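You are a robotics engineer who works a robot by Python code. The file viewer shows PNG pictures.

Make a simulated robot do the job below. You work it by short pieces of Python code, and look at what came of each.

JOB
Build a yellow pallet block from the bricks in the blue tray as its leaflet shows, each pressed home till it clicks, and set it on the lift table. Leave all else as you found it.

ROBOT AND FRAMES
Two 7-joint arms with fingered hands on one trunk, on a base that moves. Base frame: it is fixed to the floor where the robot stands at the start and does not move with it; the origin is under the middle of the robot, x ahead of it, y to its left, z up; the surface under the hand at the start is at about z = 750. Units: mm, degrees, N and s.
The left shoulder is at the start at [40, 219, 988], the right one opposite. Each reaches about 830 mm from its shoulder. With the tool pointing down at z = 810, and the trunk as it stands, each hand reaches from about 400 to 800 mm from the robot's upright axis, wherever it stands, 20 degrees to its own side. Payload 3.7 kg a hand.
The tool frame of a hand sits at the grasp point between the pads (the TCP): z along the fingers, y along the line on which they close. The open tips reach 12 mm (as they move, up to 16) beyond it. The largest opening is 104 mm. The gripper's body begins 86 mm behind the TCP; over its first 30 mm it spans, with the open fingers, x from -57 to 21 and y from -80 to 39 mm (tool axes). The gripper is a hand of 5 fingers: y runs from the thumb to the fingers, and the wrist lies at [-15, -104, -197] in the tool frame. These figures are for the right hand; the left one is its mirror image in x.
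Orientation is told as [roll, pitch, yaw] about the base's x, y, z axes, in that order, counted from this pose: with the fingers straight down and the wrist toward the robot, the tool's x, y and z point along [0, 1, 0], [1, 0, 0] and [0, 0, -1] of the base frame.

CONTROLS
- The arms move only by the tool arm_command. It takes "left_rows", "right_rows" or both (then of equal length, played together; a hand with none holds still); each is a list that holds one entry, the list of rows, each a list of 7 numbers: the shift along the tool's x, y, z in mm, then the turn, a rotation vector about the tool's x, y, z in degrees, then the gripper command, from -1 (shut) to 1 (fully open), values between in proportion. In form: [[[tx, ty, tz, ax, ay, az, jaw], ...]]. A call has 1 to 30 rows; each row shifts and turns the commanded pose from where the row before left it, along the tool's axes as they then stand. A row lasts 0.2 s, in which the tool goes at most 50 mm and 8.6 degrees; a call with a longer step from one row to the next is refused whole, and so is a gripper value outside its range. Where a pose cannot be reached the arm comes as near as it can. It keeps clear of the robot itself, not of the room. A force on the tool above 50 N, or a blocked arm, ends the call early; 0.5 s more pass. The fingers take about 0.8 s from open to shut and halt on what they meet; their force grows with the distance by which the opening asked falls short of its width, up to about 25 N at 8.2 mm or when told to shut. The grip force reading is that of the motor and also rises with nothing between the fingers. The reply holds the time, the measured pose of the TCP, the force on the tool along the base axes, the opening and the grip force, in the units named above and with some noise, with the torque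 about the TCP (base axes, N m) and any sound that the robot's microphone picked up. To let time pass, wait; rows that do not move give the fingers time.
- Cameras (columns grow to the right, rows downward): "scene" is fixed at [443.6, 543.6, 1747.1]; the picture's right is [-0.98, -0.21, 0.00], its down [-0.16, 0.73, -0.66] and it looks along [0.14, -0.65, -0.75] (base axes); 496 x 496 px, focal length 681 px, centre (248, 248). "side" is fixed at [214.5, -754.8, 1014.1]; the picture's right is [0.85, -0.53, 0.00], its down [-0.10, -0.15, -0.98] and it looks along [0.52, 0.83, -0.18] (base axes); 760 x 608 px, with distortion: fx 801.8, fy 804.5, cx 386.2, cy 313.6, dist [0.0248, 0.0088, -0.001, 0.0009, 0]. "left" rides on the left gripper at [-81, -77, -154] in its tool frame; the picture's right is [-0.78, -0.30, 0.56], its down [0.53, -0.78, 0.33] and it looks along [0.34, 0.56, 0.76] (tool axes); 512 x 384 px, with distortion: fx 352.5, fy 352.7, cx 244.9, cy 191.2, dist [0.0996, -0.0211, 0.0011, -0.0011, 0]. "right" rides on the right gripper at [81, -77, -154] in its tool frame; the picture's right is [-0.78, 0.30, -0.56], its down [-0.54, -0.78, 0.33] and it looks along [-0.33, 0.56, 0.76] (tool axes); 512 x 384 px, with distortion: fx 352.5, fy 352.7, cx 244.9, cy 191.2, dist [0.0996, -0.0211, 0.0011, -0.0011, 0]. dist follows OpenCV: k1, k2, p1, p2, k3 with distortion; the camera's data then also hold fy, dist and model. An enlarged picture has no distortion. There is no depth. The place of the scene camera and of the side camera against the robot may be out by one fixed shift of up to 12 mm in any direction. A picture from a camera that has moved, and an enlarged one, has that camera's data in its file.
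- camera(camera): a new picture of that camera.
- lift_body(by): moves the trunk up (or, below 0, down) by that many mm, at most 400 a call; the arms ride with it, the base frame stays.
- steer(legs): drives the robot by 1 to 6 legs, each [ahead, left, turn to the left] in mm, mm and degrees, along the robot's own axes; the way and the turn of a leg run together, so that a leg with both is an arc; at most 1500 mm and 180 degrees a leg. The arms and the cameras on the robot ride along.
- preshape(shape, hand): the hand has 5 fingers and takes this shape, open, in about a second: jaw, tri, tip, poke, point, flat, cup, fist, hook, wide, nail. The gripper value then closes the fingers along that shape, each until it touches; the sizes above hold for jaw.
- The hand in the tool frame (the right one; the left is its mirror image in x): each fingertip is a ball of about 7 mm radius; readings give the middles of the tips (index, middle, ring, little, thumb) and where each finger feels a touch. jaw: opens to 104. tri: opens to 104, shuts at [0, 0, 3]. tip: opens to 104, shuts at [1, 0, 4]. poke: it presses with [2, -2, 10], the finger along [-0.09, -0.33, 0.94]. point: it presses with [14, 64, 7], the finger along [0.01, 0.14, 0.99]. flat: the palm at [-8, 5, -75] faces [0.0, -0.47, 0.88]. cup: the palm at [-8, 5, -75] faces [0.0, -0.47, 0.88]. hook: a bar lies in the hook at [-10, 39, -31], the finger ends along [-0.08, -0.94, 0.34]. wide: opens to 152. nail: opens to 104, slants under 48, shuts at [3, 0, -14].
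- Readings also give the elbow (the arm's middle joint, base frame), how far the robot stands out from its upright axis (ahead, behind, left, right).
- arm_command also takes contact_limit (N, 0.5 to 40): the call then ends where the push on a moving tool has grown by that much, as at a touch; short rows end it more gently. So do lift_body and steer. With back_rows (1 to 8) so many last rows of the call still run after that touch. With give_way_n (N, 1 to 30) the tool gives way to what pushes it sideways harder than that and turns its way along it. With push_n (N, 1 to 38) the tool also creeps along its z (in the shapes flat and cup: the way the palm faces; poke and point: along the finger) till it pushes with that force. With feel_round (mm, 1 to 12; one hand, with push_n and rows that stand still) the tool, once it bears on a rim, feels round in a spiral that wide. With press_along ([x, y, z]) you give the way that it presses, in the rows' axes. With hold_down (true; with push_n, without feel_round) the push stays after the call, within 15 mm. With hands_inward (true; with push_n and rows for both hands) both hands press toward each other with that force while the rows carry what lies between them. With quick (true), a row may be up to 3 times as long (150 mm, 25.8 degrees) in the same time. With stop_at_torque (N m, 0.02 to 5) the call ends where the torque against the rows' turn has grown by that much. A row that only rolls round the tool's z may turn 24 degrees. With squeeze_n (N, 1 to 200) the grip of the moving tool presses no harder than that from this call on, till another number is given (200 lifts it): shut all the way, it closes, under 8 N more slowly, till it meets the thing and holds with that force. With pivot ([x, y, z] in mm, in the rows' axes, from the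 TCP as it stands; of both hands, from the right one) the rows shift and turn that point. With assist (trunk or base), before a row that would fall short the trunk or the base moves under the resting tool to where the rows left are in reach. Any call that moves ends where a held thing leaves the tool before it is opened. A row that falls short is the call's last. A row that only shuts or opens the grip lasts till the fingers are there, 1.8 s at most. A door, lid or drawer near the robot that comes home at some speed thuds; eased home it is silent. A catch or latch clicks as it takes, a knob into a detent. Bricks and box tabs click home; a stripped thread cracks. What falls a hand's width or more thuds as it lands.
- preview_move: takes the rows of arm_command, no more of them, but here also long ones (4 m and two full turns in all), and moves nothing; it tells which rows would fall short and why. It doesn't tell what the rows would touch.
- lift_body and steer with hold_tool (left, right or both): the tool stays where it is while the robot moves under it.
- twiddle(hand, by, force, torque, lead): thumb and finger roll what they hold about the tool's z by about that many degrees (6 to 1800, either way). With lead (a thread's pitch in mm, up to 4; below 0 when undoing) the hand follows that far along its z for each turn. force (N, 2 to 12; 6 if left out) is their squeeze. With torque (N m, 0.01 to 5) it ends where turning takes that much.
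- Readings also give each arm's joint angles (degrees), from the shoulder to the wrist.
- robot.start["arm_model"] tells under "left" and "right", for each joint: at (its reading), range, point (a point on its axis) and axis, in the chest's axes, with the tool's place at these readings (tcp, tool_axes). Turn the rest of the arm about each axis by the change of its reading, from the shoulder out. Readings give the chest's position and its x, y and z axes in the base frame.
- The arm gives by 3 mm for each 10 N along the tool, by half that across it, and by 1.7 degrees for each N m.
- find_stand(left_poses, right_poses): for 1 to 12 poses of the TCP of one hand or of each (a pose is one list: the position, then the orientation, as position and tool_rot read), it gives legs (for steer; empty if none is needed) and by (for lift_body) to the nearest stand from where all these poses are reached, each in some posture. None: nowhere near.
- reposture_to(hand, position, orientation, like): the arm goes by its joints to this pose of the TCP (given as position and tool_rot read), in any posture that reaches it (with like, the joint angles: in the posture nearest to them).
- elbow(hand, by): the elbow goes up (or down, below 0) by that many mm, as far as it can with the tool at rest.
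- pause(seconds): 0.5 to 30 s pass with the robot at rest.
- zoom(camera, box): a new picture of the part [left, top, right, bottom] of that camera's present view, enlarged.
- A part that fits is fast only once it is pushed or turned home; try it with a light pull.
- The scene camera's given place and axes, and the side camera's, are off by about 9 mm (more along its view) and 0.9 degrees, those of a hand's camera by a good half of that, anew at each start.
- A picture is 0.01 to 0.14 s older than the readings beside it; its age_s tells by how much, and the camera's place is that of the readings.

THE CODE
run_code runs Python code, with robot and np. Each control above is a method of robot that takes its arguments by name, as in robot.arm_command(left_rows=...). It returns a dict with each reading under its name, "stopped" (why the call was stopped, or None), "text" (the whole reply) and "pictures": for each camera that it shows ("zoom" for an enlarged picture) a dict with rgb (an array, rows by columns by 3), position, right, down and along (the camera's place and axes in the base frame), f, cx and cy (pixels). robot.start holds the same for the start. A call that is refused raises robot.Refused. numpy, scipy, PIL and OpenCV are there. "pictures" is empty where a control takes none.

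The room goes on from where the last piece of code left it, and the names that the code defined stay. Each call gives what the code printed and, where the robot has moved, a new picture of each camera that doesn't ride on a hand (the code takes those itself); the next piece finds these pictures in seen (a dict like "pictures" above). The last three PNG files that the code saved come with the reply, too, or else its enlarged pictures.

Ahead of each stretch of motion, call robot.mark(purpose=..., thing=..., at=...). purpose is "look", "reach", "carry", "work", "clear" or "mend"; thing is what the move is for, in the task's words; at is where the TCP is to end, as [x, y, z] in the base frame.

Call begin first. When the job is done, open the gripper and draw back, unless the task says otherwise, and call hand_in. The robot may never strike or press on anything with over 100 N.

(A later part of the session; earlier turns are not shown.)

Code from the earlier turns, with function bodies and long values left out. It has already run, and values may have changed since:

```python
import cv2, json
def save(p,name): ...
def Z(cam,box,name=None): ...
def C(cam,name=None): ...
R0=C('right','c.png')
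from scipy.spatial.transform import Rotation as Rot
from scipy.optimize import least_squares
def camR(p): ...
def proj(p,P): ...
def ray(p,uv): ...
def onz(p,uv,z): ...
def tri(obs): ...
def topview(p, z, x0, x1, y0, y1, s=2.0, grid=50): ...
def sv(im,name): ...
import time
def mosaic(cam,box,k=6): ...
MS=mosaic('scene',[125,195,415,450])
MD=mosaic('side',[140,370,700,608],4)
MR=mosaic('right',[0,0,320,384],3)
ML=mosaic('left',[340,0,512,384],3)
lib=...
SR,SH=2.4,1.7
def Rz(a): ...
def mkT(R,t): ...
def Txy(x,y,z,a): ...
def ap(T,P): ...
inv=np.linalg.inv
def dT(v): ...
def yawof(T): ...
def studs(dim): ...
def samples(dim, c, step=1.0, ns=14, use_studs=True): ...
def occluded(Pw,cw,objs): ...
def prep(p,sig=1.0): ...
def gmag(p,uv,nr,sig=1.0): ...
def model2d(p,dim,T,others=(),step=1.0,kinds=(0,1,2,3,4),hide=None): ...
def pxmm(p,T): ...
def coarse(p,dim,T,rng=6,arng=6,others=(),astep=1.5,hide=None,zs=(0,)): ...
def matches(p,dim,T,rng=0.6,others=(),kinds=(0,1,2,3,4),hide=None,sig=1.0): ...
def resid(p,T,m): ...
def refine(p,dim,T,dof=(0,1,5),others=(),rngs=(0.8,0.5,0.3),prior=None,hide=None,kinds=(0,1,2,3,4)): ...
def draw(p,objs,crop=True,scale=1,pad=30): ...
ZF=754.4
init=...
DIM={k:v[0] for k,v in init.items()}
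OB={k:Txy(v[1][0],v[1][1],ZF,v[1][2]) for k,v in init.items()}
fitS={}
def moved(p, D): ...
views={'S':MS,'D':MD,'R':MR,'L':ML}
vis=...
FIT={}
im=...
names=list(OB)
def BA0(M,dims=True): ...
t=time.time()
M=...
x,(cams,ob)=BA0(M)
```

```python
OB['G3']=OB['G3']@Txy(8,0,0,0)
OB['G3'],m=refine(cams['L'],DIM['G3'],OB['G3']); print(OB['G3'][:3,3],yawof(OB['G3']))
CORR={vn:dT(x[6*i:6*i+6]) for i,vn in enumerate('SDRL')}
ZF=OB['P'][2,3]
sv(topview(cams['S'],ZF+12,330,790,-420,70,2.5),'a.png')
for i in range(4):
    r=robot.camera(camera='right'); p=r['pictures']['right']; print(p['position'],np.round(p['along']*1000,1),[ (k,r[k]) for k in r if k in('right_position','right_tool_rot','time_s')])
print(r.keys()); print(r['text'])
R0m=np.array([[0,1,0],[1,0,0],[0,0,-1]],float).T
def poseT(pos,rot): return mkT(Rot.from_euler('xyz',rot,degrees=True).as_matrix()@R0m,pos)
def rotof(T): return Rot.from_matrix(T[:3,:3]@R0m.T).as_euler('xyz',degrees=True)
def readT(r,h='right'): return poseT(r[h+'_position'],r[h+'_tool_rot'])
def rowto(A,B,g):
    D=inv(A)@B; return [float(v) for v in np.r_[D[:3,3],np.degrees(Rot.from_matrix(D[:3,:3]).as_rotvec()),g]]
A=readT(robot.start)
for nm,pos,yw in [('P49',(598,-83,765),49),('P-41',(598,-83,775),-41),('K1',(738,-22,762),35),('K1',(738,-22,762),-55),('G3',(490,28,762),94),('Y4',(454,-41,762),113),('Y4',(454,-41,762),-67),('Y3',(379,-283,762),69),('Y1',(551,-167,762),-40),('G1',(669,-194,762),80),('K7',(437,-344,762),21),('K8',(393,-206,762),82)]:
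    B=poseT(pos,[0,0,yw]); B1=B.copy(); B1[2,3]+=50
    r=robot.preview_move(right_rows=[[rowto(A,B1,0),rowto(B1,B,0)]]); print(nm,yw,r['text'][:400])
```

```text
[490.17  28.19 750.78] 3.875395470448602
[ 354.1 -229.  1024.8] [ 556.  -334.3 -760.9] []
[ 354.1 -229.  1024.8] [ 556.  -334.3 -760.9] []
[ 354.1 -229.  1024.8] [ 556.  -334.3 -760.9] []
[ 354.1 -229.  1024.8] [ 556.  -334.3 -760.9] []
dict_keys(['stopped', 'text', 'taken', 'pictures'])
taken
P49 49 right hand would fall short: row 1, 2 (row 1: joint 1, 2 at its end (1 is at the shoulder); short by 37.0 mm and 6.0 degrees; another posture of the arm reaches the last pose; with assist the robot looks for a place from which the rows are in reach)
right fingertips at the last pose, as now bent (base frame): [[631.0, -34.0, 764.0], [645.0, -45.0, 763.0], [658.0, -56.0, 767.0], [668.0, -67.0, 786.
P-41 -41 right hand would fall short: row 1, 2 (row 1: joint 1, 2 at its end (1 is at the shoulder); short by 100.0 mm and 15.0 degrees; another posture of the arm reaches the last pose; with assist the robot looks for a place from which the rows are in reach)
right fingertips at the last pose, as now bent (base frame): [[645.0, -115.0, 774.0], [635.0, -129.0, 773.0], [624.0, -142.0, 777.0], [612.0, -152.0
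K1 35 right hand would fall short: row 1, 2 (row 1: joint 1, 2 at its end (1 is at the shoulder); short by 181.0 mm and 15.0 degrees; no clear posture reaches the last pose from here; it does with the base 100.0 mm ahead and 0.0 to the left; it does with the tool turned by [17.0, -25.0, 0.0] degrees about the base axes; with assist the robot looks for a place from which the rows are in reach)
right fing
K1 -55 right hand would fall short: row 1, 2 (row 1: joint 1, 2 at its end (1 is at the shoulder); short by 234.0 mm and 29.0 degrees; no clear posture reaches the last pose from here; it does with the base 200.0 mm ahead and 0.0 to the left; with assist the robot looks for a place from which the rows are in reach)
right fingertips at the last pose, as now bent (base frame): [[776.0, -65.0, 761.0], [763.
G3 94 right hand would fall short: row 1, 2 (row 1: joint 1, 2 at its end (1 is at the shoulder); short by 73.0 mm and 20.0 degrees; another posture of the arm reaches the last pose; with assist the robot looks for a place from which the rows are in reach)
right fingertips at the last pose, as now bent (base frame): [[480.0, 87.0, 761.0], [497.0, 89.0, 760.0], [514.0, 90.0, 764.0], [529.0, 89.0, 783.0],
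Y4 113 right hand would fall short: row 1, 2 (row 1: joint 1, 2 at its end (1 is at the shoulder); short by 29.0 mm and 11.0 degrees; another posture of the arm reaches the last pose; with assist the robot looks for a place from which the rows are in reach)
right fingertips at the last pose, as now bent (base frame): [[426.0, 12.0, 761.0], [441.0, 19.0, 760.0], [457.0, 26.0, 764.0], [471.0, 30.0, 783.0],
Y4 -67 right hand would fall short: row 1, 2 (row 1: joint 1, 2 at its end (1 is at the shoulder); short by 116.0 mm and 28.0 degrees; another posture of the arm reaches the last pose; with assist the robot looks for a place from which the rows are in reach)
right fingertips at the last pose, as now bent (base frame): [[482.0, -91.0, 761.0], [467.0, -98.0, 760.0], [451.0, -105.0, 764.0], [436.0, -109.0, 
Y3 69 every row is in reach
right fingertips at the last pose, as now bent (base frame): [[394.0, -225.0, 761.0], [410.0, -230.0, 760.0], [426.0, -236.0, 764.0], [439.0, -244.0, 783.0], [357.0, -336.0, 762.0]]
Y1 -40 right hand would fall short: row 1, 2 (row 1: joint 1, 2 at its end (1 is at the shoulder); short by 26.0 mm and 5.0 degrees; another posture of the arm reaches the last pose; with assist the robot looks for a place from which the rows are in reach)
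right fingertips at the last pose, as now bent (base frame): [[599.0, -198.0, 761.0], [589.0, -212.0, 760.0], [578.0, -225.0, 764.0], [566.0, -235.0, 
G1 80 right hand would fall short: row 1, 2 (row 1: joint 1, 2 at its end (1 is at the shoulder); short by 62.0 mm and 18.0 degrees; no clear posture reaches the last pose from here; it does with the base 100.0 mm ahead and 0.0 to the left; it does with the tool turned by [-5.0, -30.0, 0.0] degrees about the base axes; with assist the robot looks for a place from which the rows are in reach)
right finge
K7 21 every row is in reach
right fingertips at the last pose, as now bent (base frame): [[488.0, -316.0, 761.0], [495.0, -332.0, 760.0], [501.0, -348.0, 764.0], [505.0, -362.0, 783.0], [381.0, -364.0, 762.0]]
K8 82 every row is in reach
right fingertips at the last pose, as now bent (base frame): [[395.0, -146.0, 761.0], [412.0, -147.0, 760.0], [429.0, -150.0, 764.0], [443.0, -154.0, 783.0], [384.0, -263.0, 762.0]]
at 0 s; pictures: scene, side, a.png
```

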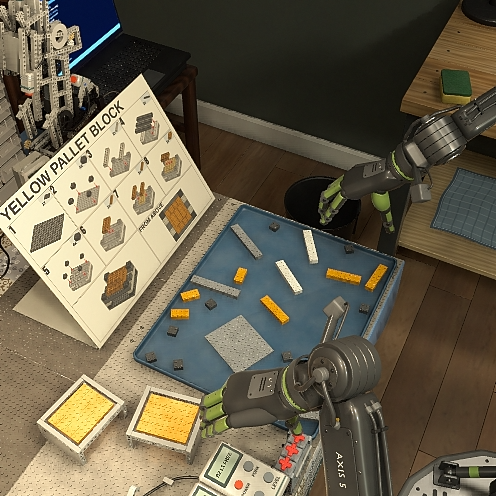

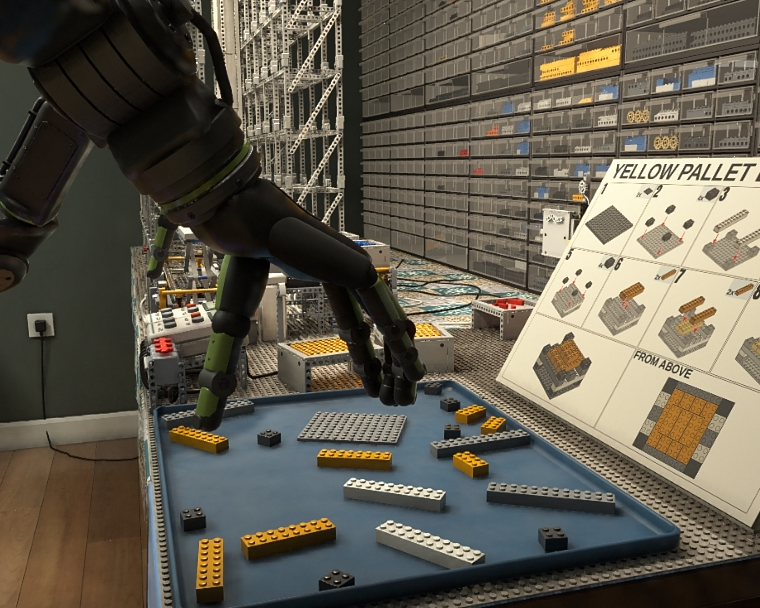

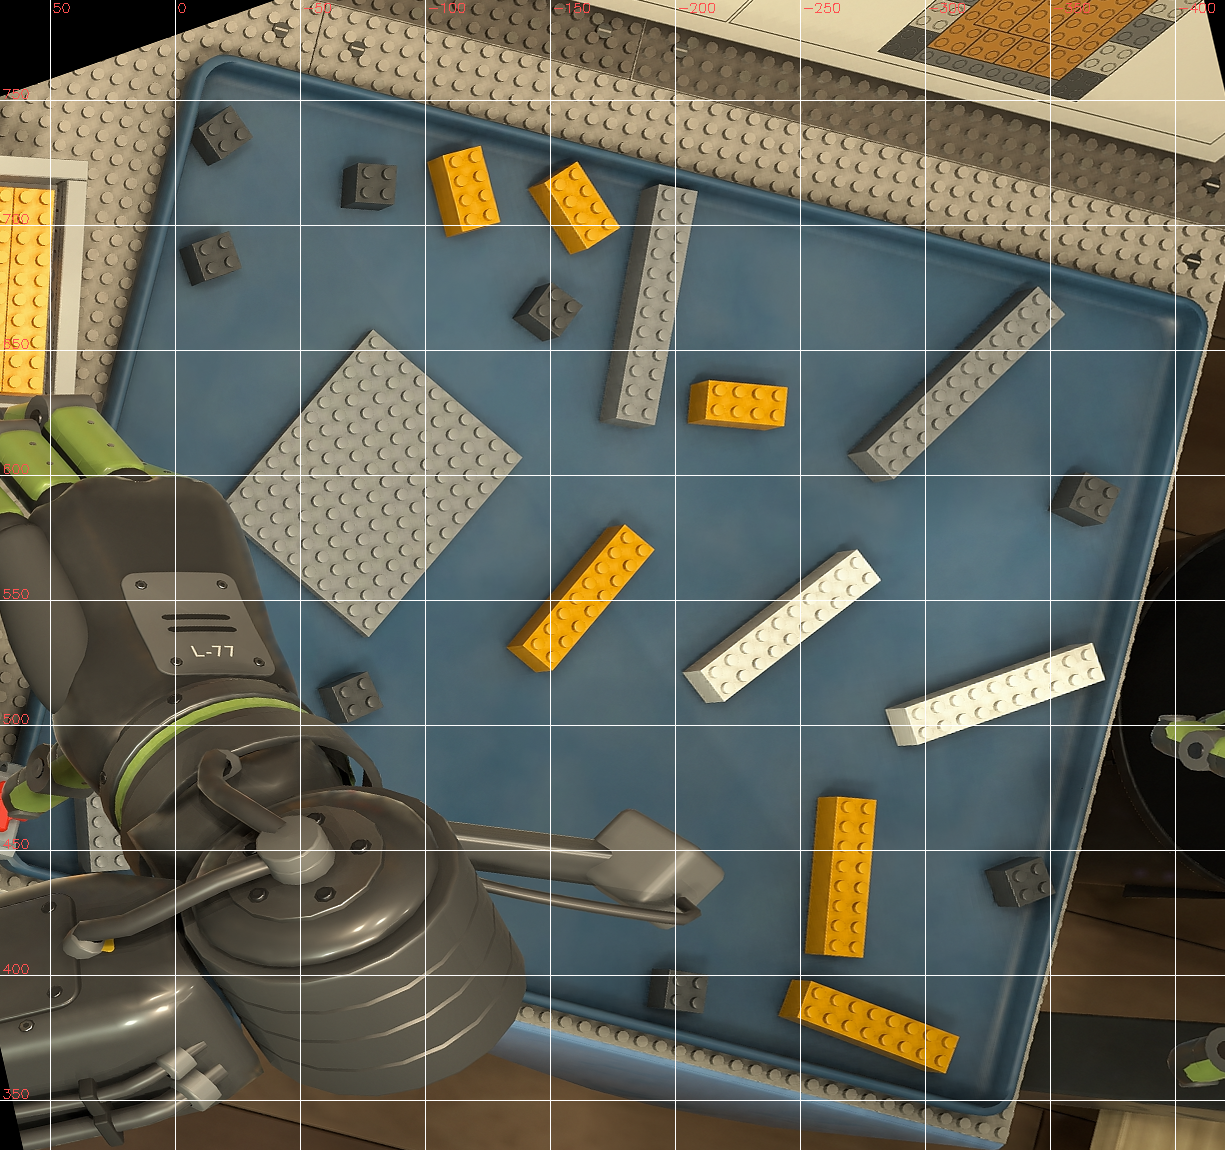

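```python
a=Z('scene',[300,300,496,496],'a.png')
b=Z('side',[0,300,385,608],'b.png')
AM=robot.start['arm_model']
def fk(h,q,full=False):
    m=AM[h];T=np.eye(4);pts=[];axs=[]
    for i in range(7):
        ax=np.array(m['axis'][i],float);ax/=np.linalg.norm(ax);p=np.array(m['point'][i],float)
        pts.append(ap(T,p));axs.append(T[:3,:3]@ax)
        th=np.radians(q[i]-m['at'][i]);K=np.array([[0,-ax[2],ax[1]],[ax[2],0,-ax[0]],[-ax[1],ax[0],0]])
        R=np.eye(3)+np.sin(th)*K+(1-np.cos(th))*K@K;T=T@mkT(R,p-R@p)
    U,_,Vt=np.linalg.svd(np.array(m['tool_axes']).T)
    T=T@mkT(U@Vt,m['tcp'])
    return (T,np.array(pts),np.array(axs)) if full else T
def ik(h,Tc,q0,it=60,center=0.0):
    rg=np.array(AM[h]['range']);q=np.array(q0,float);mid=rg.mean(1);half=(rg[:,1]-rg[:,0])/2
    for i in range(it):
        T,pts,axs=fk(h,q,True)
        e=np.r_[Tc[:3,3]-T[:3,3],200*Rot.from_matrix(Tc[:3,:3]@T[:3,:3].T).as_rotvec()]
        J=np.r_[np.cross(axs,T[:3,3]-pts).T,200*axs.T]
        Ji=J.T@inv(J@J.T+25*np.eye(6));dq=np.degrees(Ji@e)
        if center and i<it-8:
            u=(q-mid)/half;dq+=(np.eye(7)-np.linalg.pinv(J)@J)@(-center*u**5/half*100*20)
        s=np.abs(dq).max()
        if s>12:dq*=12/s
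        q=np.clip(q+dq,rg[:,0],rg[:,1])
        if not center and np.linalg.norm(e)<0.05:break
    return q,np.linalg.norm(e),np.minimum(q-rg[:,0],rg[:,1]-q)
def chest(bx,by,hd,dz=0): return Txy(bx,by,987.7+dz,hd)
tests=[('P49',(598,-83,765),49),('Pa',(627,-108,775),-41),('Pb',(565,-55,775),-41),('K1',(738,-22,762),35),('G3',(490,28,762),94),('Y4',(454,-41,762),113),('Y3',(379,-283,762),69),('Y1',(551,-167,762),-40),('G1',(669,-194,762),80),('K7',(437,-344,762),21),('K8',(393,-206,762),-8),('K6',(591,-370,762),-25),('y3',(629,-230,762),85),('Y2',(439,-272,762),-5),('y1',(715,-120,762),15)]
rng=np.random.default_rng(0);rg=np.array(AM['right']['range'])
Tc=inv(chest(90,0,0))@poseT((598,-83,765),[0,0,49]);sol=[]
for i in range(40):
    q,e,mg=ik('right',Tc,rng.uniform(rg[:,0],rg[:,1]),it=80,center=0.5)
    if e<1 and not any(np.abs(q-s).max()<15 for s in sol): sol.append(q);print(q,mg.min().round(1),fk('right',q,True)[1][3])
```

```text
[  43.65   17.4   -25.84  102.01 -132.44   94.68  172.  ] 0.0 [ 262.96 -305.05 -207.24]
[  83.19   41.85  -85.89  102.01 -103.04   54.39 -166.49] 5.5 [ 286.97 -415.08  -26.81]
[ -65.57  146.06   51.18  101.99  -84.14   26.7  -163.86] 0.4 [ 291.45 -382.31  102.28]
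[  95.68   41.16 -102.54  102.01  -97.1    44.45 -164.16] 7.8 [ 289.78 -412.32   21.95]
[ 57.22  33.32 -49.79 102.    62.8  -76.87   4.53] 38.1 [ 276.   -379.89 -135.88]
[-65.15 146.34  50.54 101.99  96.34 -26.21  16.01] 0.7 [ 291.44 -381.07  104.29]
[ 89.36  41.85 -94.1  102.    79.83 -49.53  14.77] 42.0 [ 288.5  -415.05   -2.84]
at 0 s; pictures: a.png, b.png
```

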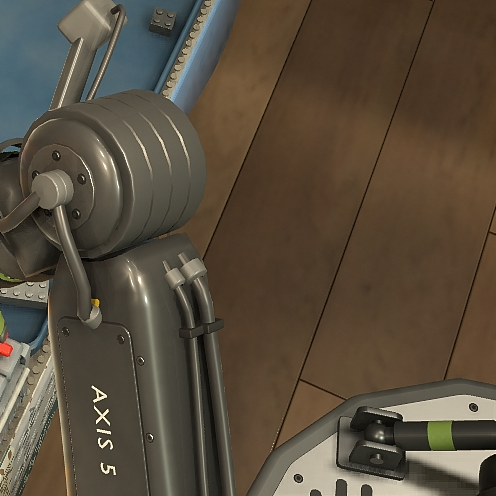

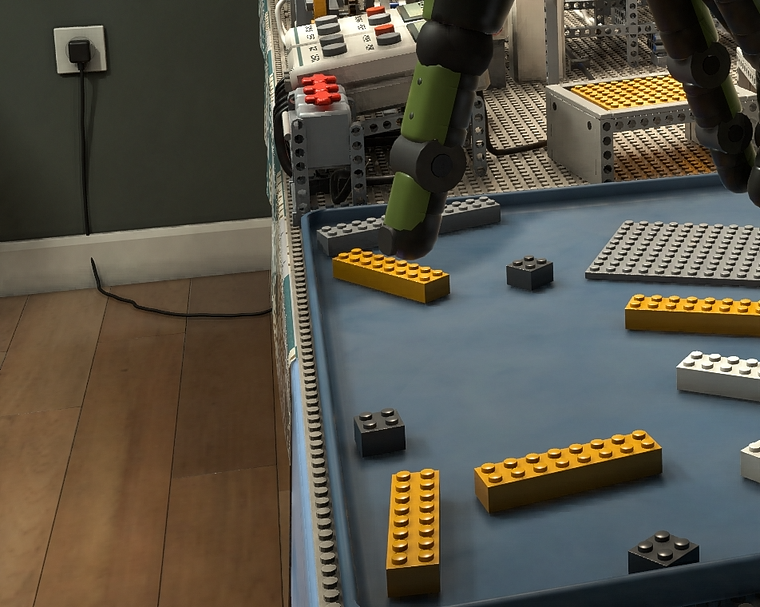

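```python
ac=moved(a,CORR['S'])
pix=[(247,490),(274,449),(345,400),(400,386),(465,379),(494,386)]
for z in (100,200,300,400,500):
    P=onz(ac,pix,z);print(z,P[:,:2].round(0).tolist(),np.hypot(P[:,0],P[:,1]).round(0))
print('table edge',onz(ac,[(222,5),(165,110),(50,370),(5,460)],745))
qg=[80,42,-82,102,76,-57,12]
for st in [(60,0,0,0),(80,0,0,0),(100,0,0,0),(80,50,0,0),(60,30,10,0),(80,50,0,60),(80,50,0,-60),(100,80,-10,0),(40,40,20,0)]:
    out=[]
    for nm,pos,yw in tests:
        q,e,mg=ik('right',inv(chest(*st))@poseT(pos,[0,0,yw]),qg,it=40,center=0.5)
        out.append('%s:%d%s'%(nm,mg.min(),'' if e<1 else '!%d'%e))
    print(st,' '.join(out))
```

```text
100 [[218.0, -166.0], [195.0, -213.0], [129.0, -280.0], [75.0, -308.0], [10.0, -330.0], [-19.0, -329.0]] [274. 289. 308. 317. 330. 329.]
200 [[232.0, -122.0], [210.0, -166.0], [148.0, -229.0], [97.0, -255.0], [37.0, -276.0], [10.0, -275.0]] [262. 268. 273. 273. 278. 275.]
300 [[246.0, -78.0], [226.0, -119.0], [167.0, -178.0], [120.0, -202.0], [63.0, -222.0], [38.0, -221.0]] [258. 255. 244. 235. 231. 224.]
400 [[260.0, -34.0], [241.0, -72.0], [186.0, -127.0], [142.0, -150.0], [89.0, -168.0], [66.0, -167.0]] [262. 252. 226. 207. 190. 180.]
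500 [[274.0, 10.0], [256.0, -25.0], [206.0, -76.0], [165.0, -97.0], [116.0, -114.0], [94.0, -113.0]] [274. 257. 219. 191. 163. 147.]
table edge [[ 351.99 -239.5   745.  ]
 [ 383.07 -138.89  745.  ]
 [ 432.6    69.17  745.  ]
 [ 450.4   131.87  745.  ]]
(60, 0, 0, 0) P49:49 Pa:19 Pb:16 K1:32 G3:48 Y4:42 Y3:16 Y1:16 G1:36 K7:16 K8:0!52 K6:40 y3:34 Y2:3 y1:49
(80, 0, 0, 0) P49:44 Pa:18 Pb:16 K1:36 G3:43 Y4:38 Y3:13 Y1:15 G1:38 K7:12 K8:0!82 K6:36 y3:36 Y2:0!4 y1:52
(100, 0, 0, 0) P49:39 Pa:17 Pb:16 K1:39 G3:38 Y4:33 Y3:9 Y1:14 G1:39 K7:9 K8:0!114 K6:31 y3:37 Y2:0!34 y1:51
(80, 50, 0, 0) P49:43 Pa:19 Pb:16 K1:43 G3:39 Y4:36 Y3:20 Y1:16 G1:34 K7:19 K8:0!82 K6:40 y3:32 Y2:3 y1:54
(60, 30, 10, 0) P49:39 Pa:16 Pb:14 K1:54 G3:35 Y4:32 Y3:15 Y1:13 G1:37 K7:15 K8:0!117 K6:35 y3:35 Y2:0!7 y1:53
(80, 50, 0, 60) P49:45 Pa:19 Pb:14 K1:42 G3:41 Y4:38 Y3:22 Y1:17 G1:38 K7:22 K8:0!55 K6:42 y3:36 Y2:6 y1:57
(80, 50, 0, -60) P49:44 Pa:18 Pb:17 K1:43 G3:39 Y4:36 Y3:20 Y1:16 G1:30 K7:19 K8:0!72 K6:38 y3:27 Y2:3 y1:49
(100, 80, -10, 0) P49:49 Pa:21 Pb:18 K1:33 G3:42 Y4:38 Y3:27 Y1:19 G1:30 K7:27 K8:0!42 K6:47 y3:27 Y2:9 y1:48
(40, 40, 20, 0) P49:35 Pa:14 Pb:10 K1:58 G3:30 Y4:28 Y3:17 Y1:12 G1:39 K7:17 K8:0!142 K6:35 y3:37 Y2:0!6 y1:55
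at 0 s; pictures: none, as the robot has not moved
```

```python
LOG=[]
def show(r,h='right'):
    print('t',r['time_s'],'pos',r[h+'_position'],'rot',r[h+'_tool_rot'],'F',r[h+'_contact_force'],'Tq',r[h+'_ft_torque'],'w',r[h+'_gripper_width'],'gf',r[h+'_gripper_force'],'stopped:',r['stopped'])
    base={'time_s','stopped','text','pictures','trunk travel left (down, up)','robot x, y, heading','stands out','chest position','chest axes'}
    ex={k:v for k,v in r.items() if k not in base and not any(k==hh+'_'+s for hh in('left','right') for s in('position','tool_rot','contact_force','ft_torque','gripper_width','gripper_force','shape','fingertips','joint angles','elbow'))}
    if ex: print('   ',ex)
    LOG.append(r)
robot.mark(purpose='reach',thing='black 2x2 brick',at=[511,-74,762])
r=robot.steer(legs=[[65,50,0]]);show(r);print(r['robot x, y, heading'],r['chest position'],r['chest axes'],r['left_position'])
r=robot.preshape(shape='tip',hand='right');show(r);print(r['right_fingertips'])
q,e,mg=ik('right',inv(chest(65,50,0))@poseT((505,-80,850),[0,0,24]),qg,center=0.5);print(q,mg)
r=robot.reposture_to(hand='right',position=[505,-80,850],orientation=[0,0,24],like=[float(v) for v in q]);show(r);print(r['text'])
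R1=C('right','a.png');L1=C('left','b.png')
```

```text
t 1.5 pos [495.3, -259.7, 868.3] rot [0.1, 0.2, 0.1] F [0.1, 0.6, -0.2] Tq [0.0, 0.01, -0.01] w 103.5 gf 0.1 stopped: None
[64.0, 52.0, 0.0] [65.7, 49.3, 987.9] [[1.0, 0.0002, -0.0019], [-0.0002, 1.0, 0.0004], [0.0019, -0.0004, 1.0]] [590.5, 177.9, 898.2]
t 2.4 pos [493.9, -260.2, 869.0] rot [0.1, 0.1, 0.1] F [0.7, 0.3, -0.2] Tq [0.01, 0.01, 0.02] w 103.2 gf 0.1 stopped: None
[[0.8, 58.2, 2.6], [-9.4, -3.4, -45.5], [-25.5, -7.5, -51.9], [-37.6, -9.2, -57.1], [-0.1, -58.9, 3.3]]
[ 93.2   52.4  -81.37 124.78  69.84 -73.79  51.22] [ 76.8   75.4   65.63  19.22  94.16  41.21 120.78]
t 7.1 pos [505.9, -80.2, 850.7] rot [0.0, 0.1, 24.0] F [0.1, -0.4, -0.2] Tq [-0.02, -0.02, 0.0] w 103.9 gf 0.1 stopped: None
time_s: 7.1
left_position: [590.0, 177.1, 898.9]
left_tool_rot: [0.1, 0.2, 0.0]
left_contact_force: [-1.1, -0.1, 0.6]
left_ft_torque: [0.0, 0.02, 0.01]
left_gripper_width: 103.9
left_gripper_force: 0.0
left_shape: jaw
left_fingertips: [[-5.6, 57.8, 2.7], [11.0, 59.2, 3.5], [28.7, 60.4, -0.1], [42.6, 56.7, -18.9], [-0.5, -59.1, 1.8]]
left_joint angles: [71.4, 26.3, -43.7, 105.2, 44.2, -110.2, 49.5]
left_elbow: [384.9, 393.9, 912.8]
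right_position: [505.9, -80.2, 850.7]
right_tool_rot: [0.0, 0.1, 24.0]
right_contact_force: [0.1, -0.4, -0.2]
right_ft_torque: [-0.02, -0.02, 0.0]
right_gripper_width: 103.9
right_gripper_force: 0.1
right_shape: tip
right_fingertips: [[1.1, 57.8, 1.8], [-9.1, -4.1, -47.0], [-24.8, -6.5, -55.0], [-36.5, -9.4, -60.6], [-0.2, -59.9, 1.5]]
right_joint angles: [89.5, 51.7, -77.2, 125.0, 68.5, -76.2, 50.8]
right_elbow: [315.8, -406.6, 996.5]
trunk travel left (down, up): [-225.0, 246.0]
robot x, y, heading: [64.0, 52.0, 0.0]
stands out: [603.0, 426.0, 421.0, 524.0]
chest position: [65.3, 49.0, 991.3]
chest axes: [[1.0, 0.0, -0.0017], [0.0, 1.0, 0.0005], [0.0017, -0.0005, 1.0]]
at 7 s; pictures: scene, side, a.png, b.png
```

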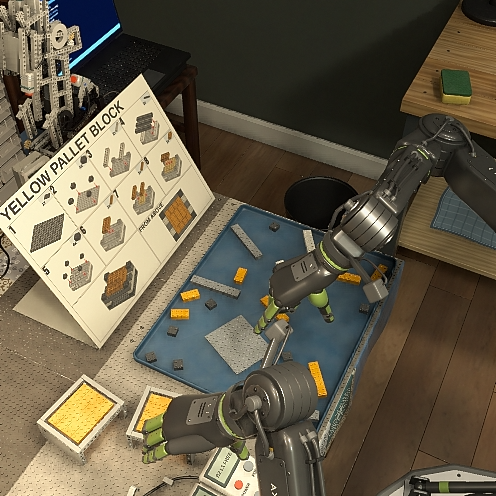

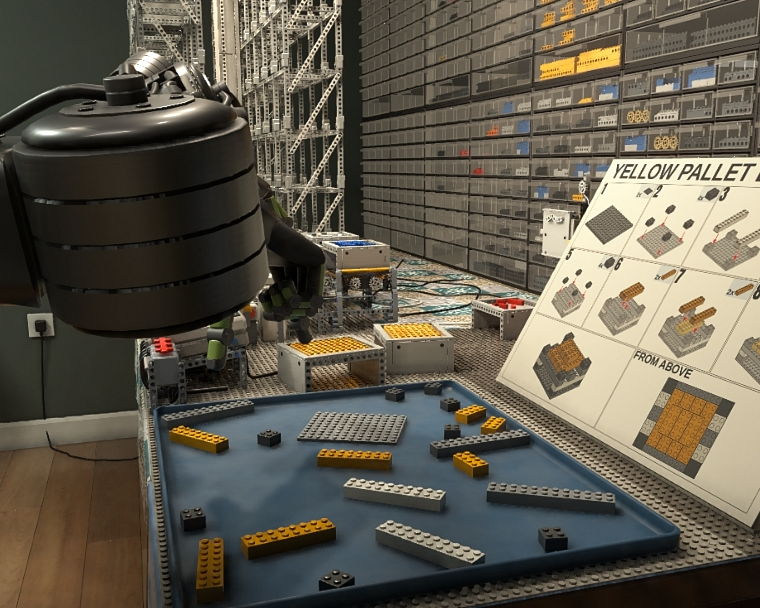

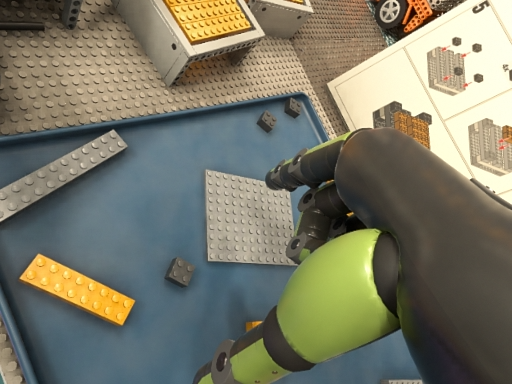

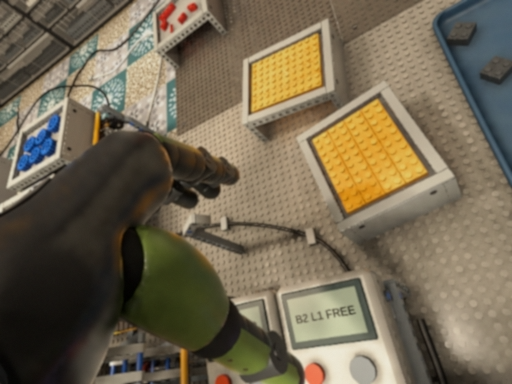

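```python
SR=2.3
def camT(p): return mkT(camR(p).T,p['position'])
def withT(p,T):
    q=dict(p);q['position']=T[:3,3].copy();q['right'],q['down'],q['along']=T[:3,0].copy(),T[:3,1].copy(),T[:3,2].copy();return q
def v6(T): return np.r_[T[:3,3],np.degrees(Rot.from_matrix(T[:3,:3]).as_rotvec())]
print(v6(inv(readT(r))@camT(R1)),v6(inv(readT(robot.start))@camT(R0)))
M1=mosaic('right',[0,80,320,340],4);prep(M1)
def locate(p,keys,rngs=(1.0,0.5,0.3),hide=None,co=4,verbose=True,pivot=None):
    # corrects the camera pose so that the mapped objects fit
    if co:
        D=[]
        for k in keys:
            T,s=coarse(p,DIM[k],OB[k],rng=co,arng=1,astep=1,hide=hide)
            if s>0.4:D.append(T[:3,3]-OB[k][:3,3])
            if verbose:print('  coarse',k,T[:3,3]-OB[k][:3,3],round(s,2))
        p=withT(p,Txy(*(-np.median(D,axis=0)),0)@camT(p))
    for rg in rngs:
        Ms={k:matches(p,DIM[k],OB[k],rg,others=[(DIM[j],OB[j]) for j in OB if j!=k and np.linalg.norm(OB[j][:3,3]-OB[k][:3,3])<90],hide=hide) for k in keys}
        Ms={k:m for k,m in Ms.items() if m is not None and len(m['P'])>5}
        Pw=np.concatenate([ap(OB[k],m['P']) for k,m in Ms.items()]);uv,nr,w=[np.concatenate([m[s] for m in Ms.values()]) for s in('uv','nr','w')]
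        c=mkT(np.eye(3),Pw.mean(0));T0=camT(p)
        f=lambda v:np.r_[((proj(withT(p,c@dT(v)@inv(c)@T0),Pw)-uv)*nr).sum(1)*w,v/np.array([5,5,5,1,1,1])]
        v=least_squares(f,np.zeros(6),loss='soft_l1',f_scale=0.5).x;p=withT(p,c@dT(v)@inv(c)@T0)
    if verbose: print({k:(len(m['P']),m['n'],float(np.median(np.abs(resid(p,OB[k],m))).round(2))) for k,m in Ms.items()})
    return p
p1=locate(moved(M1,CORR['R']),['P','K5','Y4','G3','K3','K1'])
print(v6(inv(camT(M1))@camT(p1)),v6(CORR['R']))
for k in ['P','K5','Y4','G3','K3','K1']:
    T,m=refine(p1,DIM[k],OB[k]);print(k,v6(inv(OB[k])@T))
sv(draw(p1,[(DIM[k],OB[k]) for k in ['P','K5','Y4','G3','K3','K1']]),'a.png')
```

```text
[  80.96  -76.64 -154.27  -38.65   38.43  143.62] [  82.01  -76.53 -156.32  -38.84   38.6   143.65]
  coarse P [-0.69  1.65  0.  ] 0.47
  coarse K5 [-0.29  1.62  0.  ] 0.62
  coarse Y4 [-0.1   1.26  0.  ] 0.75
  coarse G3 [-1.31  1.52  0.  ] 0.6
  coarse K3 [-1.55  2.    0.  ] 0.69
  coarse K1 [-1.38  1.96  0.  ] 0.77
{'P': (1824, 2173, 0.59), 'K5': (146, 155, 0.84), 'Y4': (413, 447, 0.47), 'G3': (386, 600, 0.65), 'K3': (130, 149, 0.87), 'K1': (123, 149, 0.53)}
[-5.98 -0.17  1.4   0.15  0.03 -0.04] [-6.16 -1.81  1.71  0.03 -0.2  -0.12]
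P [ 0.09 -0.08  0.    0.    0.    0.11]
K5 [0.15 0.16 0.   0.   0.   0.45]
Y4 [0.15 0.01 0.   0.   0.   0.11]
G3 [-0.77  0.05  0.    0.    0.    0.06]
K3 [0.36 0.2  0.   0.   0.   0.15]
K1 [ 0.64 -0.05  0.    0.    0.    0.6 ]
at 7 s; pictures: a.png
```

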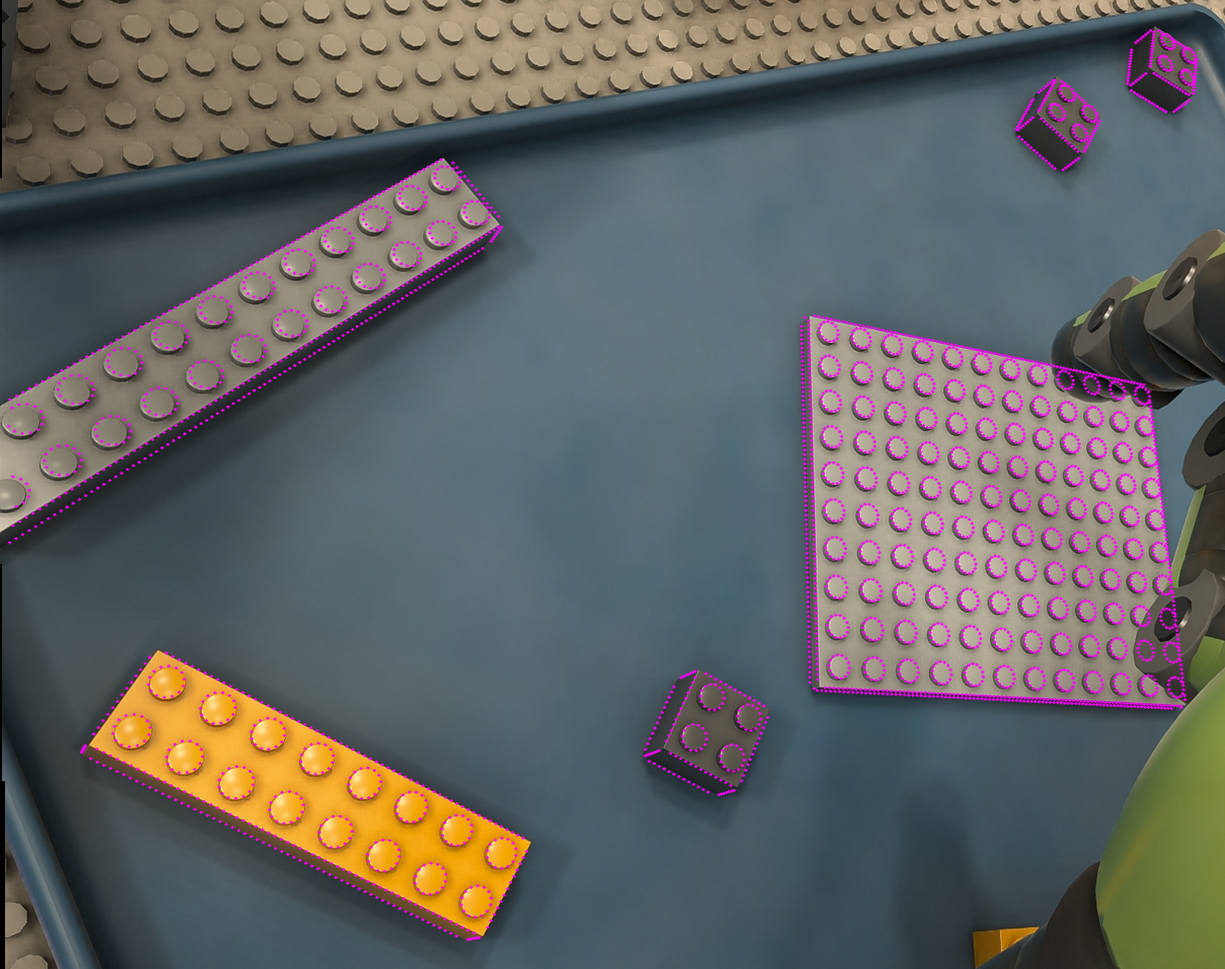

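```python
def zoomat(cam,pref,Pw,k=6):
    W,H={'scene':(496,496),'side':(760,608),'left':(512,384),'right':(512,384)}[cam]
    u=proj(pref,Pw)[0];w,h=W/k,H/k
    x=np.clip(u[0]-w/2,0,W-w);y=np.clip(u[1]-h/2,0,H-h)
    return Z(cam,[x,y,x+w,y+h])
R1c=withT(R1,camT(p1))
za=withT(zoomat('right',R1c,ap(OB['K5'],[0,0,5])),camT(p1))
zb=withT(zoomat('right',R1c,ap(OB['Y4'],[12,0,5])),camT(p1))
zc=withT(zoomat('right',R1c,ap(OB['G3'],[30,0,5])),camT(p1))
for z,k,n in((za,'K5','a'),(zb,'Y4','b'),(zc,'G3','c')):
    T,m=refine(z,DIM[k],OB[k]);print(v6(inv(OB[k])@T),[np.median(np.abs(m['res'][m['K']==i])).round(2) for i in range(5)])
    z=dict(z);z['rgb']=(255*(z['rgb']/255.)**0.7).astype(np.uint8)
    sv(draw(z,[(DIM[k],T)],scale=3,pad=60),n+'.png')
```

```text
[0.13 0.09 0.   0.   0.   0.46] [np.float64(0.59), np.float64(0.81), np.float64(1.14), np.float64(0.26), np.float64(0.59)]
[ 0.11 -0.01  0.    0.    0.    0.11] [np.float64(0.65), np.float64(0.73), np.float64(1.06), np.float64(0.43), np.float64(0.69)]
[-0.83  0.01  0.    0.    0.    0.09] [np.float64(0.56), np.float64(2.17), np.float64(0.43), np.float64(0.3), np.float64(0.68)]
at 7 s; pictures: a.png, b.png, c.png
```

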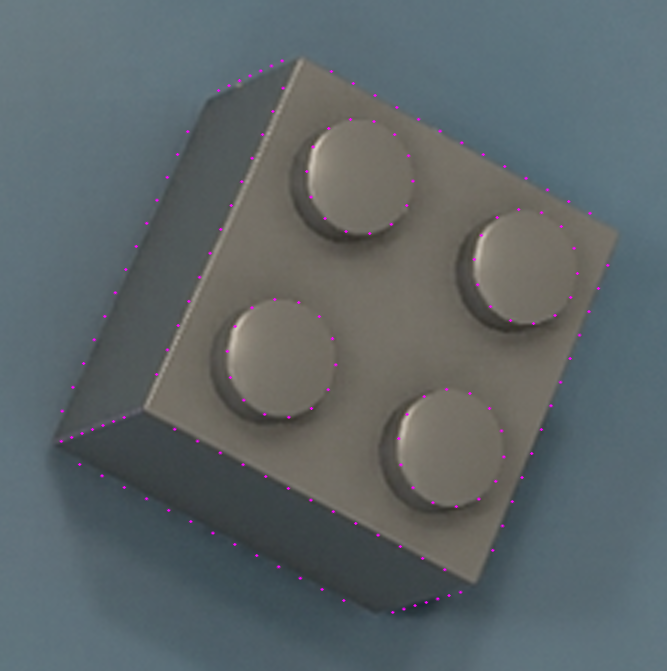

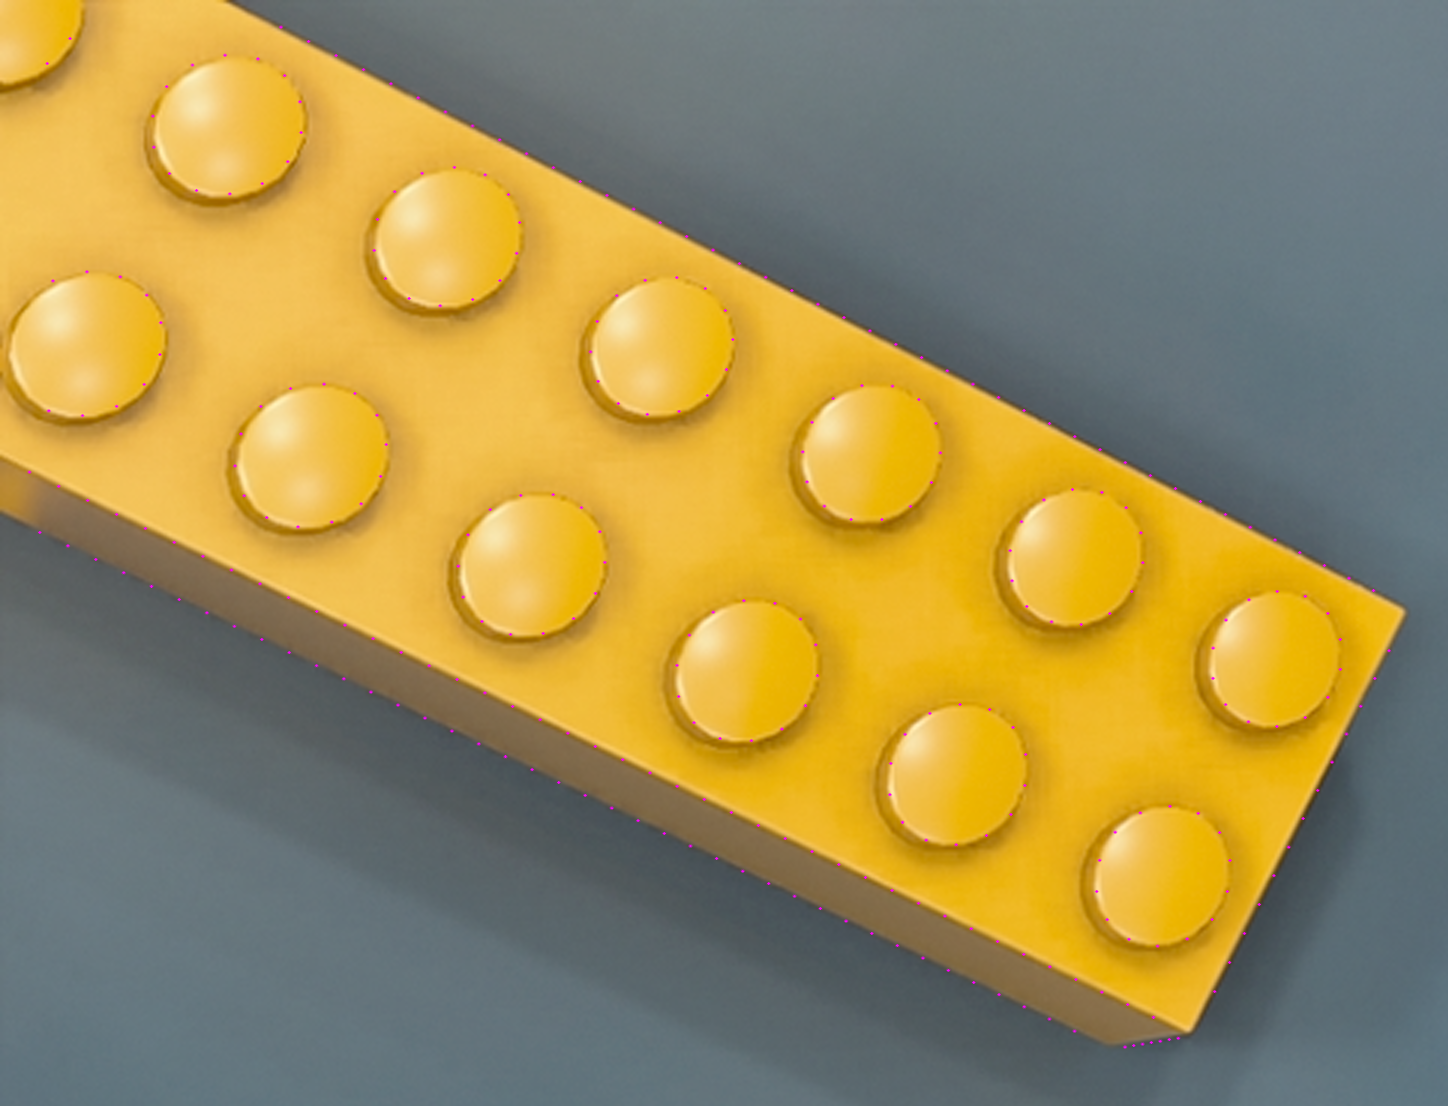

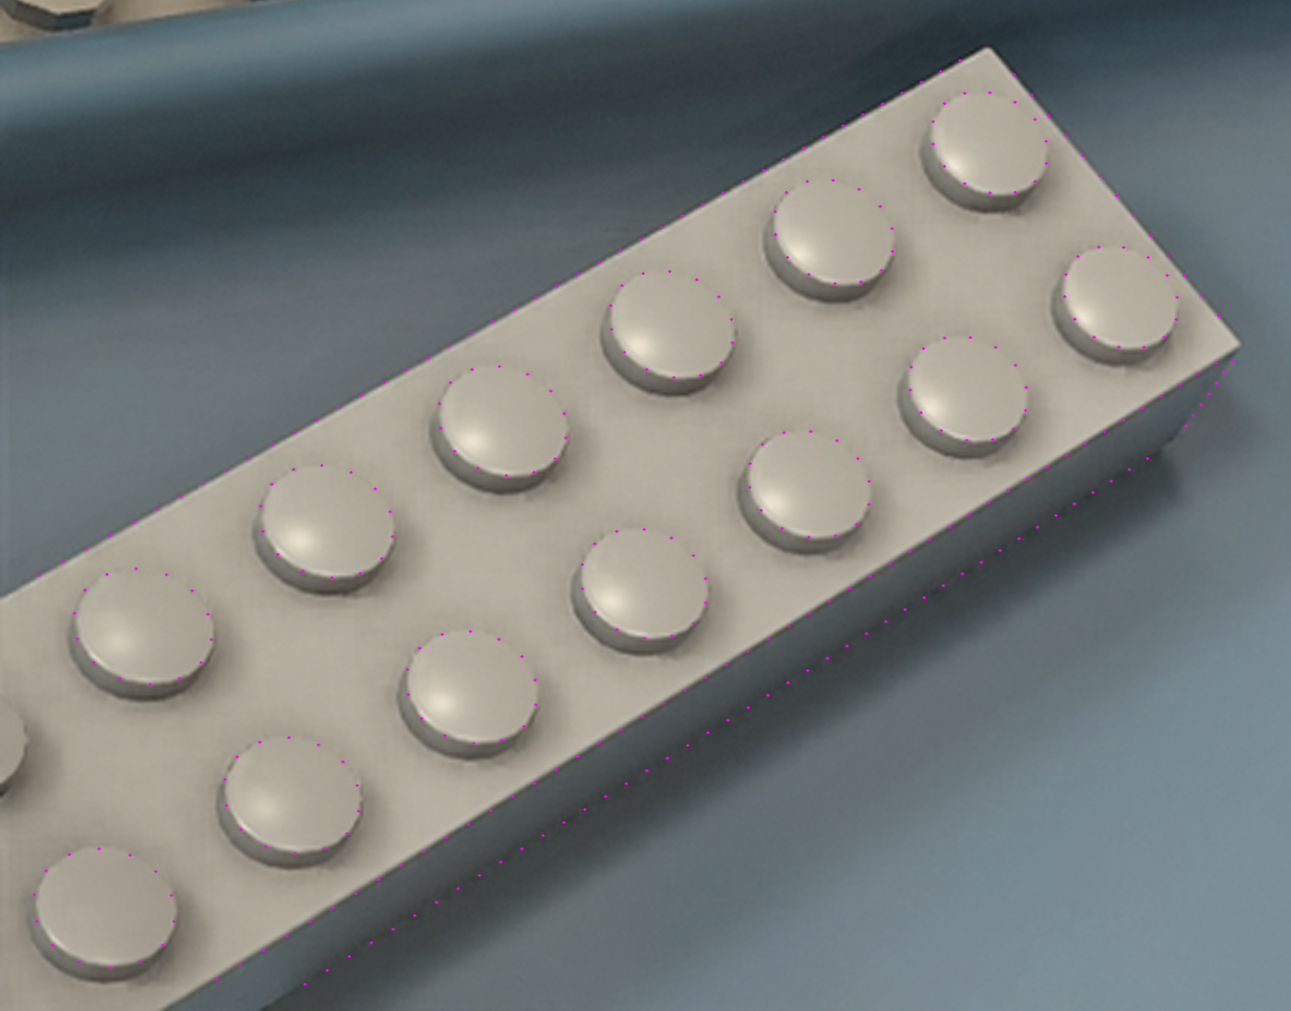

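```python
lib=lib.replace("a,b=4*n-0.1,4*m-0.1","a,b=4*n-0.18,4*m-0.18").replace("SR,SH=2.4,1.7","SR,SH=2.3,1.7").replace("if vis[i]: seg((*p,0),(*q,0),1)","if vis[i]: seg((*p,0.15),(*q,0.15),1)")
exec(lib)
from scipy.spatial.transform import Slerp
CMD={'right':poseT([505,-80,850],[0,0,24]),'left':readT(r,'left')}
GR={'right':1.0,'left':1.0}
gw=lambda w:float(np.clip(w/52-1,-1,1))
def interp(A,B,s):
    D=Rot.from_matrix(A[:3,:3].T@B[:3,:3]).as_rotvec()
    return mkT(A[:3,:3]@Rot.from_rotvec(D*s).as_matrix(),A[:3,3]+s*(B[:3,3]-A[:3,3]))
def torows(h,poses,gs):
    A=CMD[h];rows=[]
    for B,g in zip(poses,gs): rows.append(rowto(A,B,g));A=B
    return rows
def send(h,poses,gs,**kw):
    if np.isscalar(gs): gs=[gs]*len(poses)
    rows=torows(h,poses,gs)
    r=robot.arm_command(**{h+'_rows':[rows]},**kw)
    CMD[h]=poses[-1].copy();GR[h]=gs[-1];show(r,h);return r
def ease(n): 
    t=np.arange(1,n+1)/n;return 0.5*t+0.5*(3*t*t-2*t**3)
def line(h,B,n=None,vmax=35):
    A=CMD[h];d=np.linalg.norm(B[:3,3]-A[:3,3]);an=np.degrees(Rot.from_matrix(A[:3,:3].T@B[:3,:3]).magnitude())
    if n is None:n=max(2,int(np.ceil(1.25*max(d/vmax,an/8))))
    return [interp(A,B,s) for s in ease(n)]
B=poseT([511.6,-74.1,780],[0,0,24.5])
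ps=line('right',B,5)
r=send('right',ps,list(np.linspace(0.6,gw(30),4))+[gw(30)])
print(r['right_fingertips'])
R2=C('right','a.png');print(v6(inv(readT(r))@camT(R2)),v6(inv(CMD['right'])@camT(R2)))
zb=Z('right',[202,224,202+512/4,224+96],'b.png')
zc=Z('side',[205,360,332,461],'c.png')
```

```text
t 8.5 pos [510.1, -73.5, 780.4] rot [0.0, 0.2, 24.5] F [-0.4, -0.9, 0.3] Tq [-0.01, 0.03, -0.01] w 32.8 gf 0.5 stopped: None
    {"right joints allow a turn about the tool's z of": [120.0, -210.0]}
[[-0.7, 22.9, 3.8], [-9.1, -4.1, -47.0], [-24.8, -6.5, -55.0], [-36.5, -9.4, -60.6], [0.1, -25.2, 3.3]]
[  80.61  -77.11 -154.73  -38.61   38.5   143.69] [  81.78  -77.68 -155.4   -38.54   38.24  143.73]
at 8 s; pictures: scene, side, a.png, b.png, c.png
```

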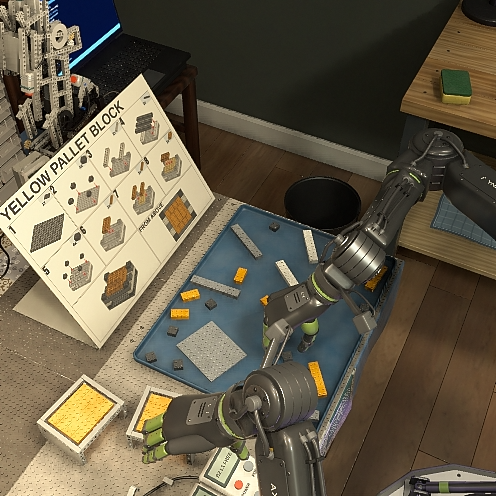

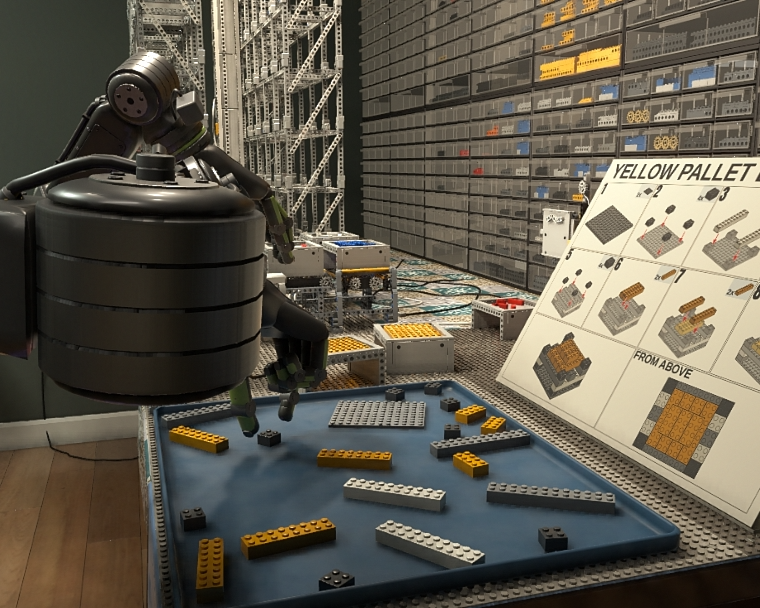

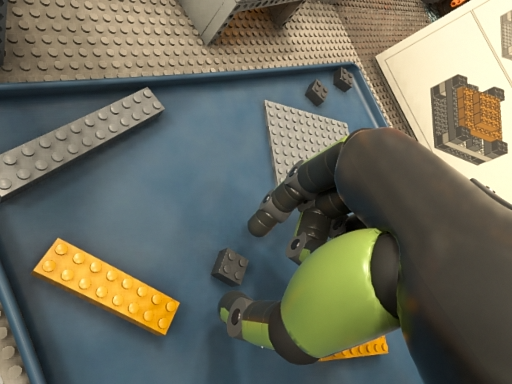

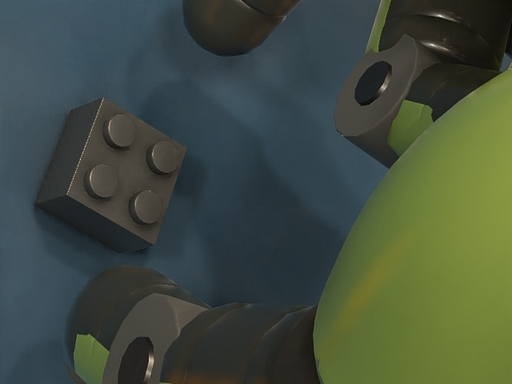

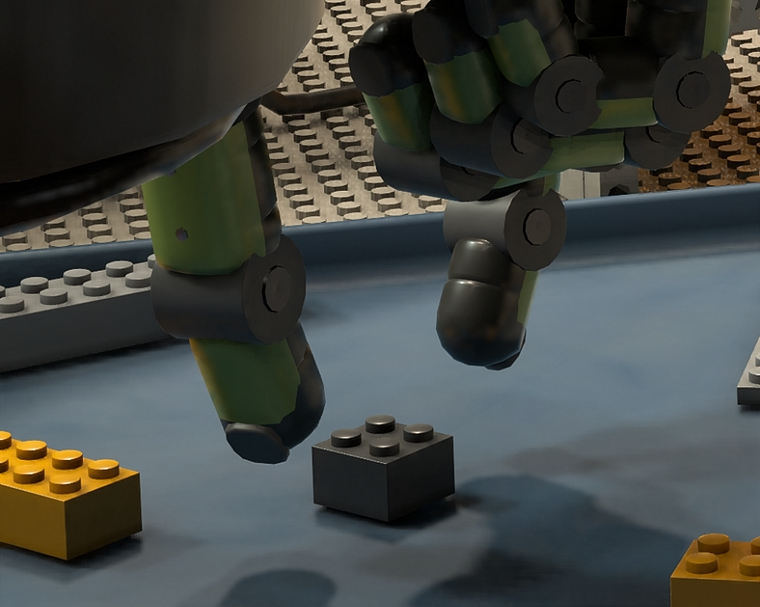

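```python
MS2=mosaic('scene',[125,195,415,450]);MS2=moved(MS2,CORR['S']);prep(MS2)
T,s=coarse(MS2,DIM['P'],Txy(634,-52,ZF,-41),rng=8,arng=4,astep=1);T,m=refine(MS2,DIM['P'],T);print(T[:3,3],yawof(T),s);OB['P']=T
for k in names:
    if k=='P':continue
    T,m=refine(MS2,DIM[k],OB[k])
    if m: print(k,v6(inv(OB[k])@T)[[0,1,5]],len(m['P']),m['n'],np.median(np.abs(m['res'])).round(2))
sv(draw(MS2,[(DIM[k],OB[k]) for k in names]),'a.png')
```

```text
[635.12 -55.13 750.78] -36.88712530247401 0.337748072850363
K1 [-0.01 -0.07  0.1 ] 132 155 0.31
K2 [ 0.01 -0.01 -0.03] 151 155 0.24
K3 [ 0.   -0.06  0.29] 146 155 0.27
K4 [-0.01 -0.02  0.05] 148 155 0.24
K5 [-0.04 -0.09  0.07] 143 155 0.27
K6 [-0.06  0.16 -0.39] 147 155 0.21
K7 [-0.1   0.02 -2.04] 18 151 0.45
K8 [-0.05 -0.09  0.35] 105 155 0.36
W1 [ 0.   -0.06  0.01] 398 571 0.22
W2 [ 0.03  0.   -0.02] 485 567 0.18
G1 [-0.06 -0.08 -0.03] 631 675 0.3
G2 [-0.05  0.04  0.03] 559 674 0.23
G3 [-0.42 -0.19  0.18] 136 655 0.43
Y1 [-0.09  0.26 -0.75] 99 467 0.27
Y2 [ 0.14 -0.06 -0.02] 114 459 0.77
Y3 [-0.04 -0.04 -0.07] 356 464 0.22
Y4 [ 0.48 -0.2   0.11] 322 467 0.23
y1 [-0.02 -0.05 -0.04] 241 259 0.36
y2 [ 0.01 -0.03  0.04] 241 259 0.35
y3 [ 0.01  0.04 -0.01] 231 259 0.22
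at 8 s; pictures: a.png
```

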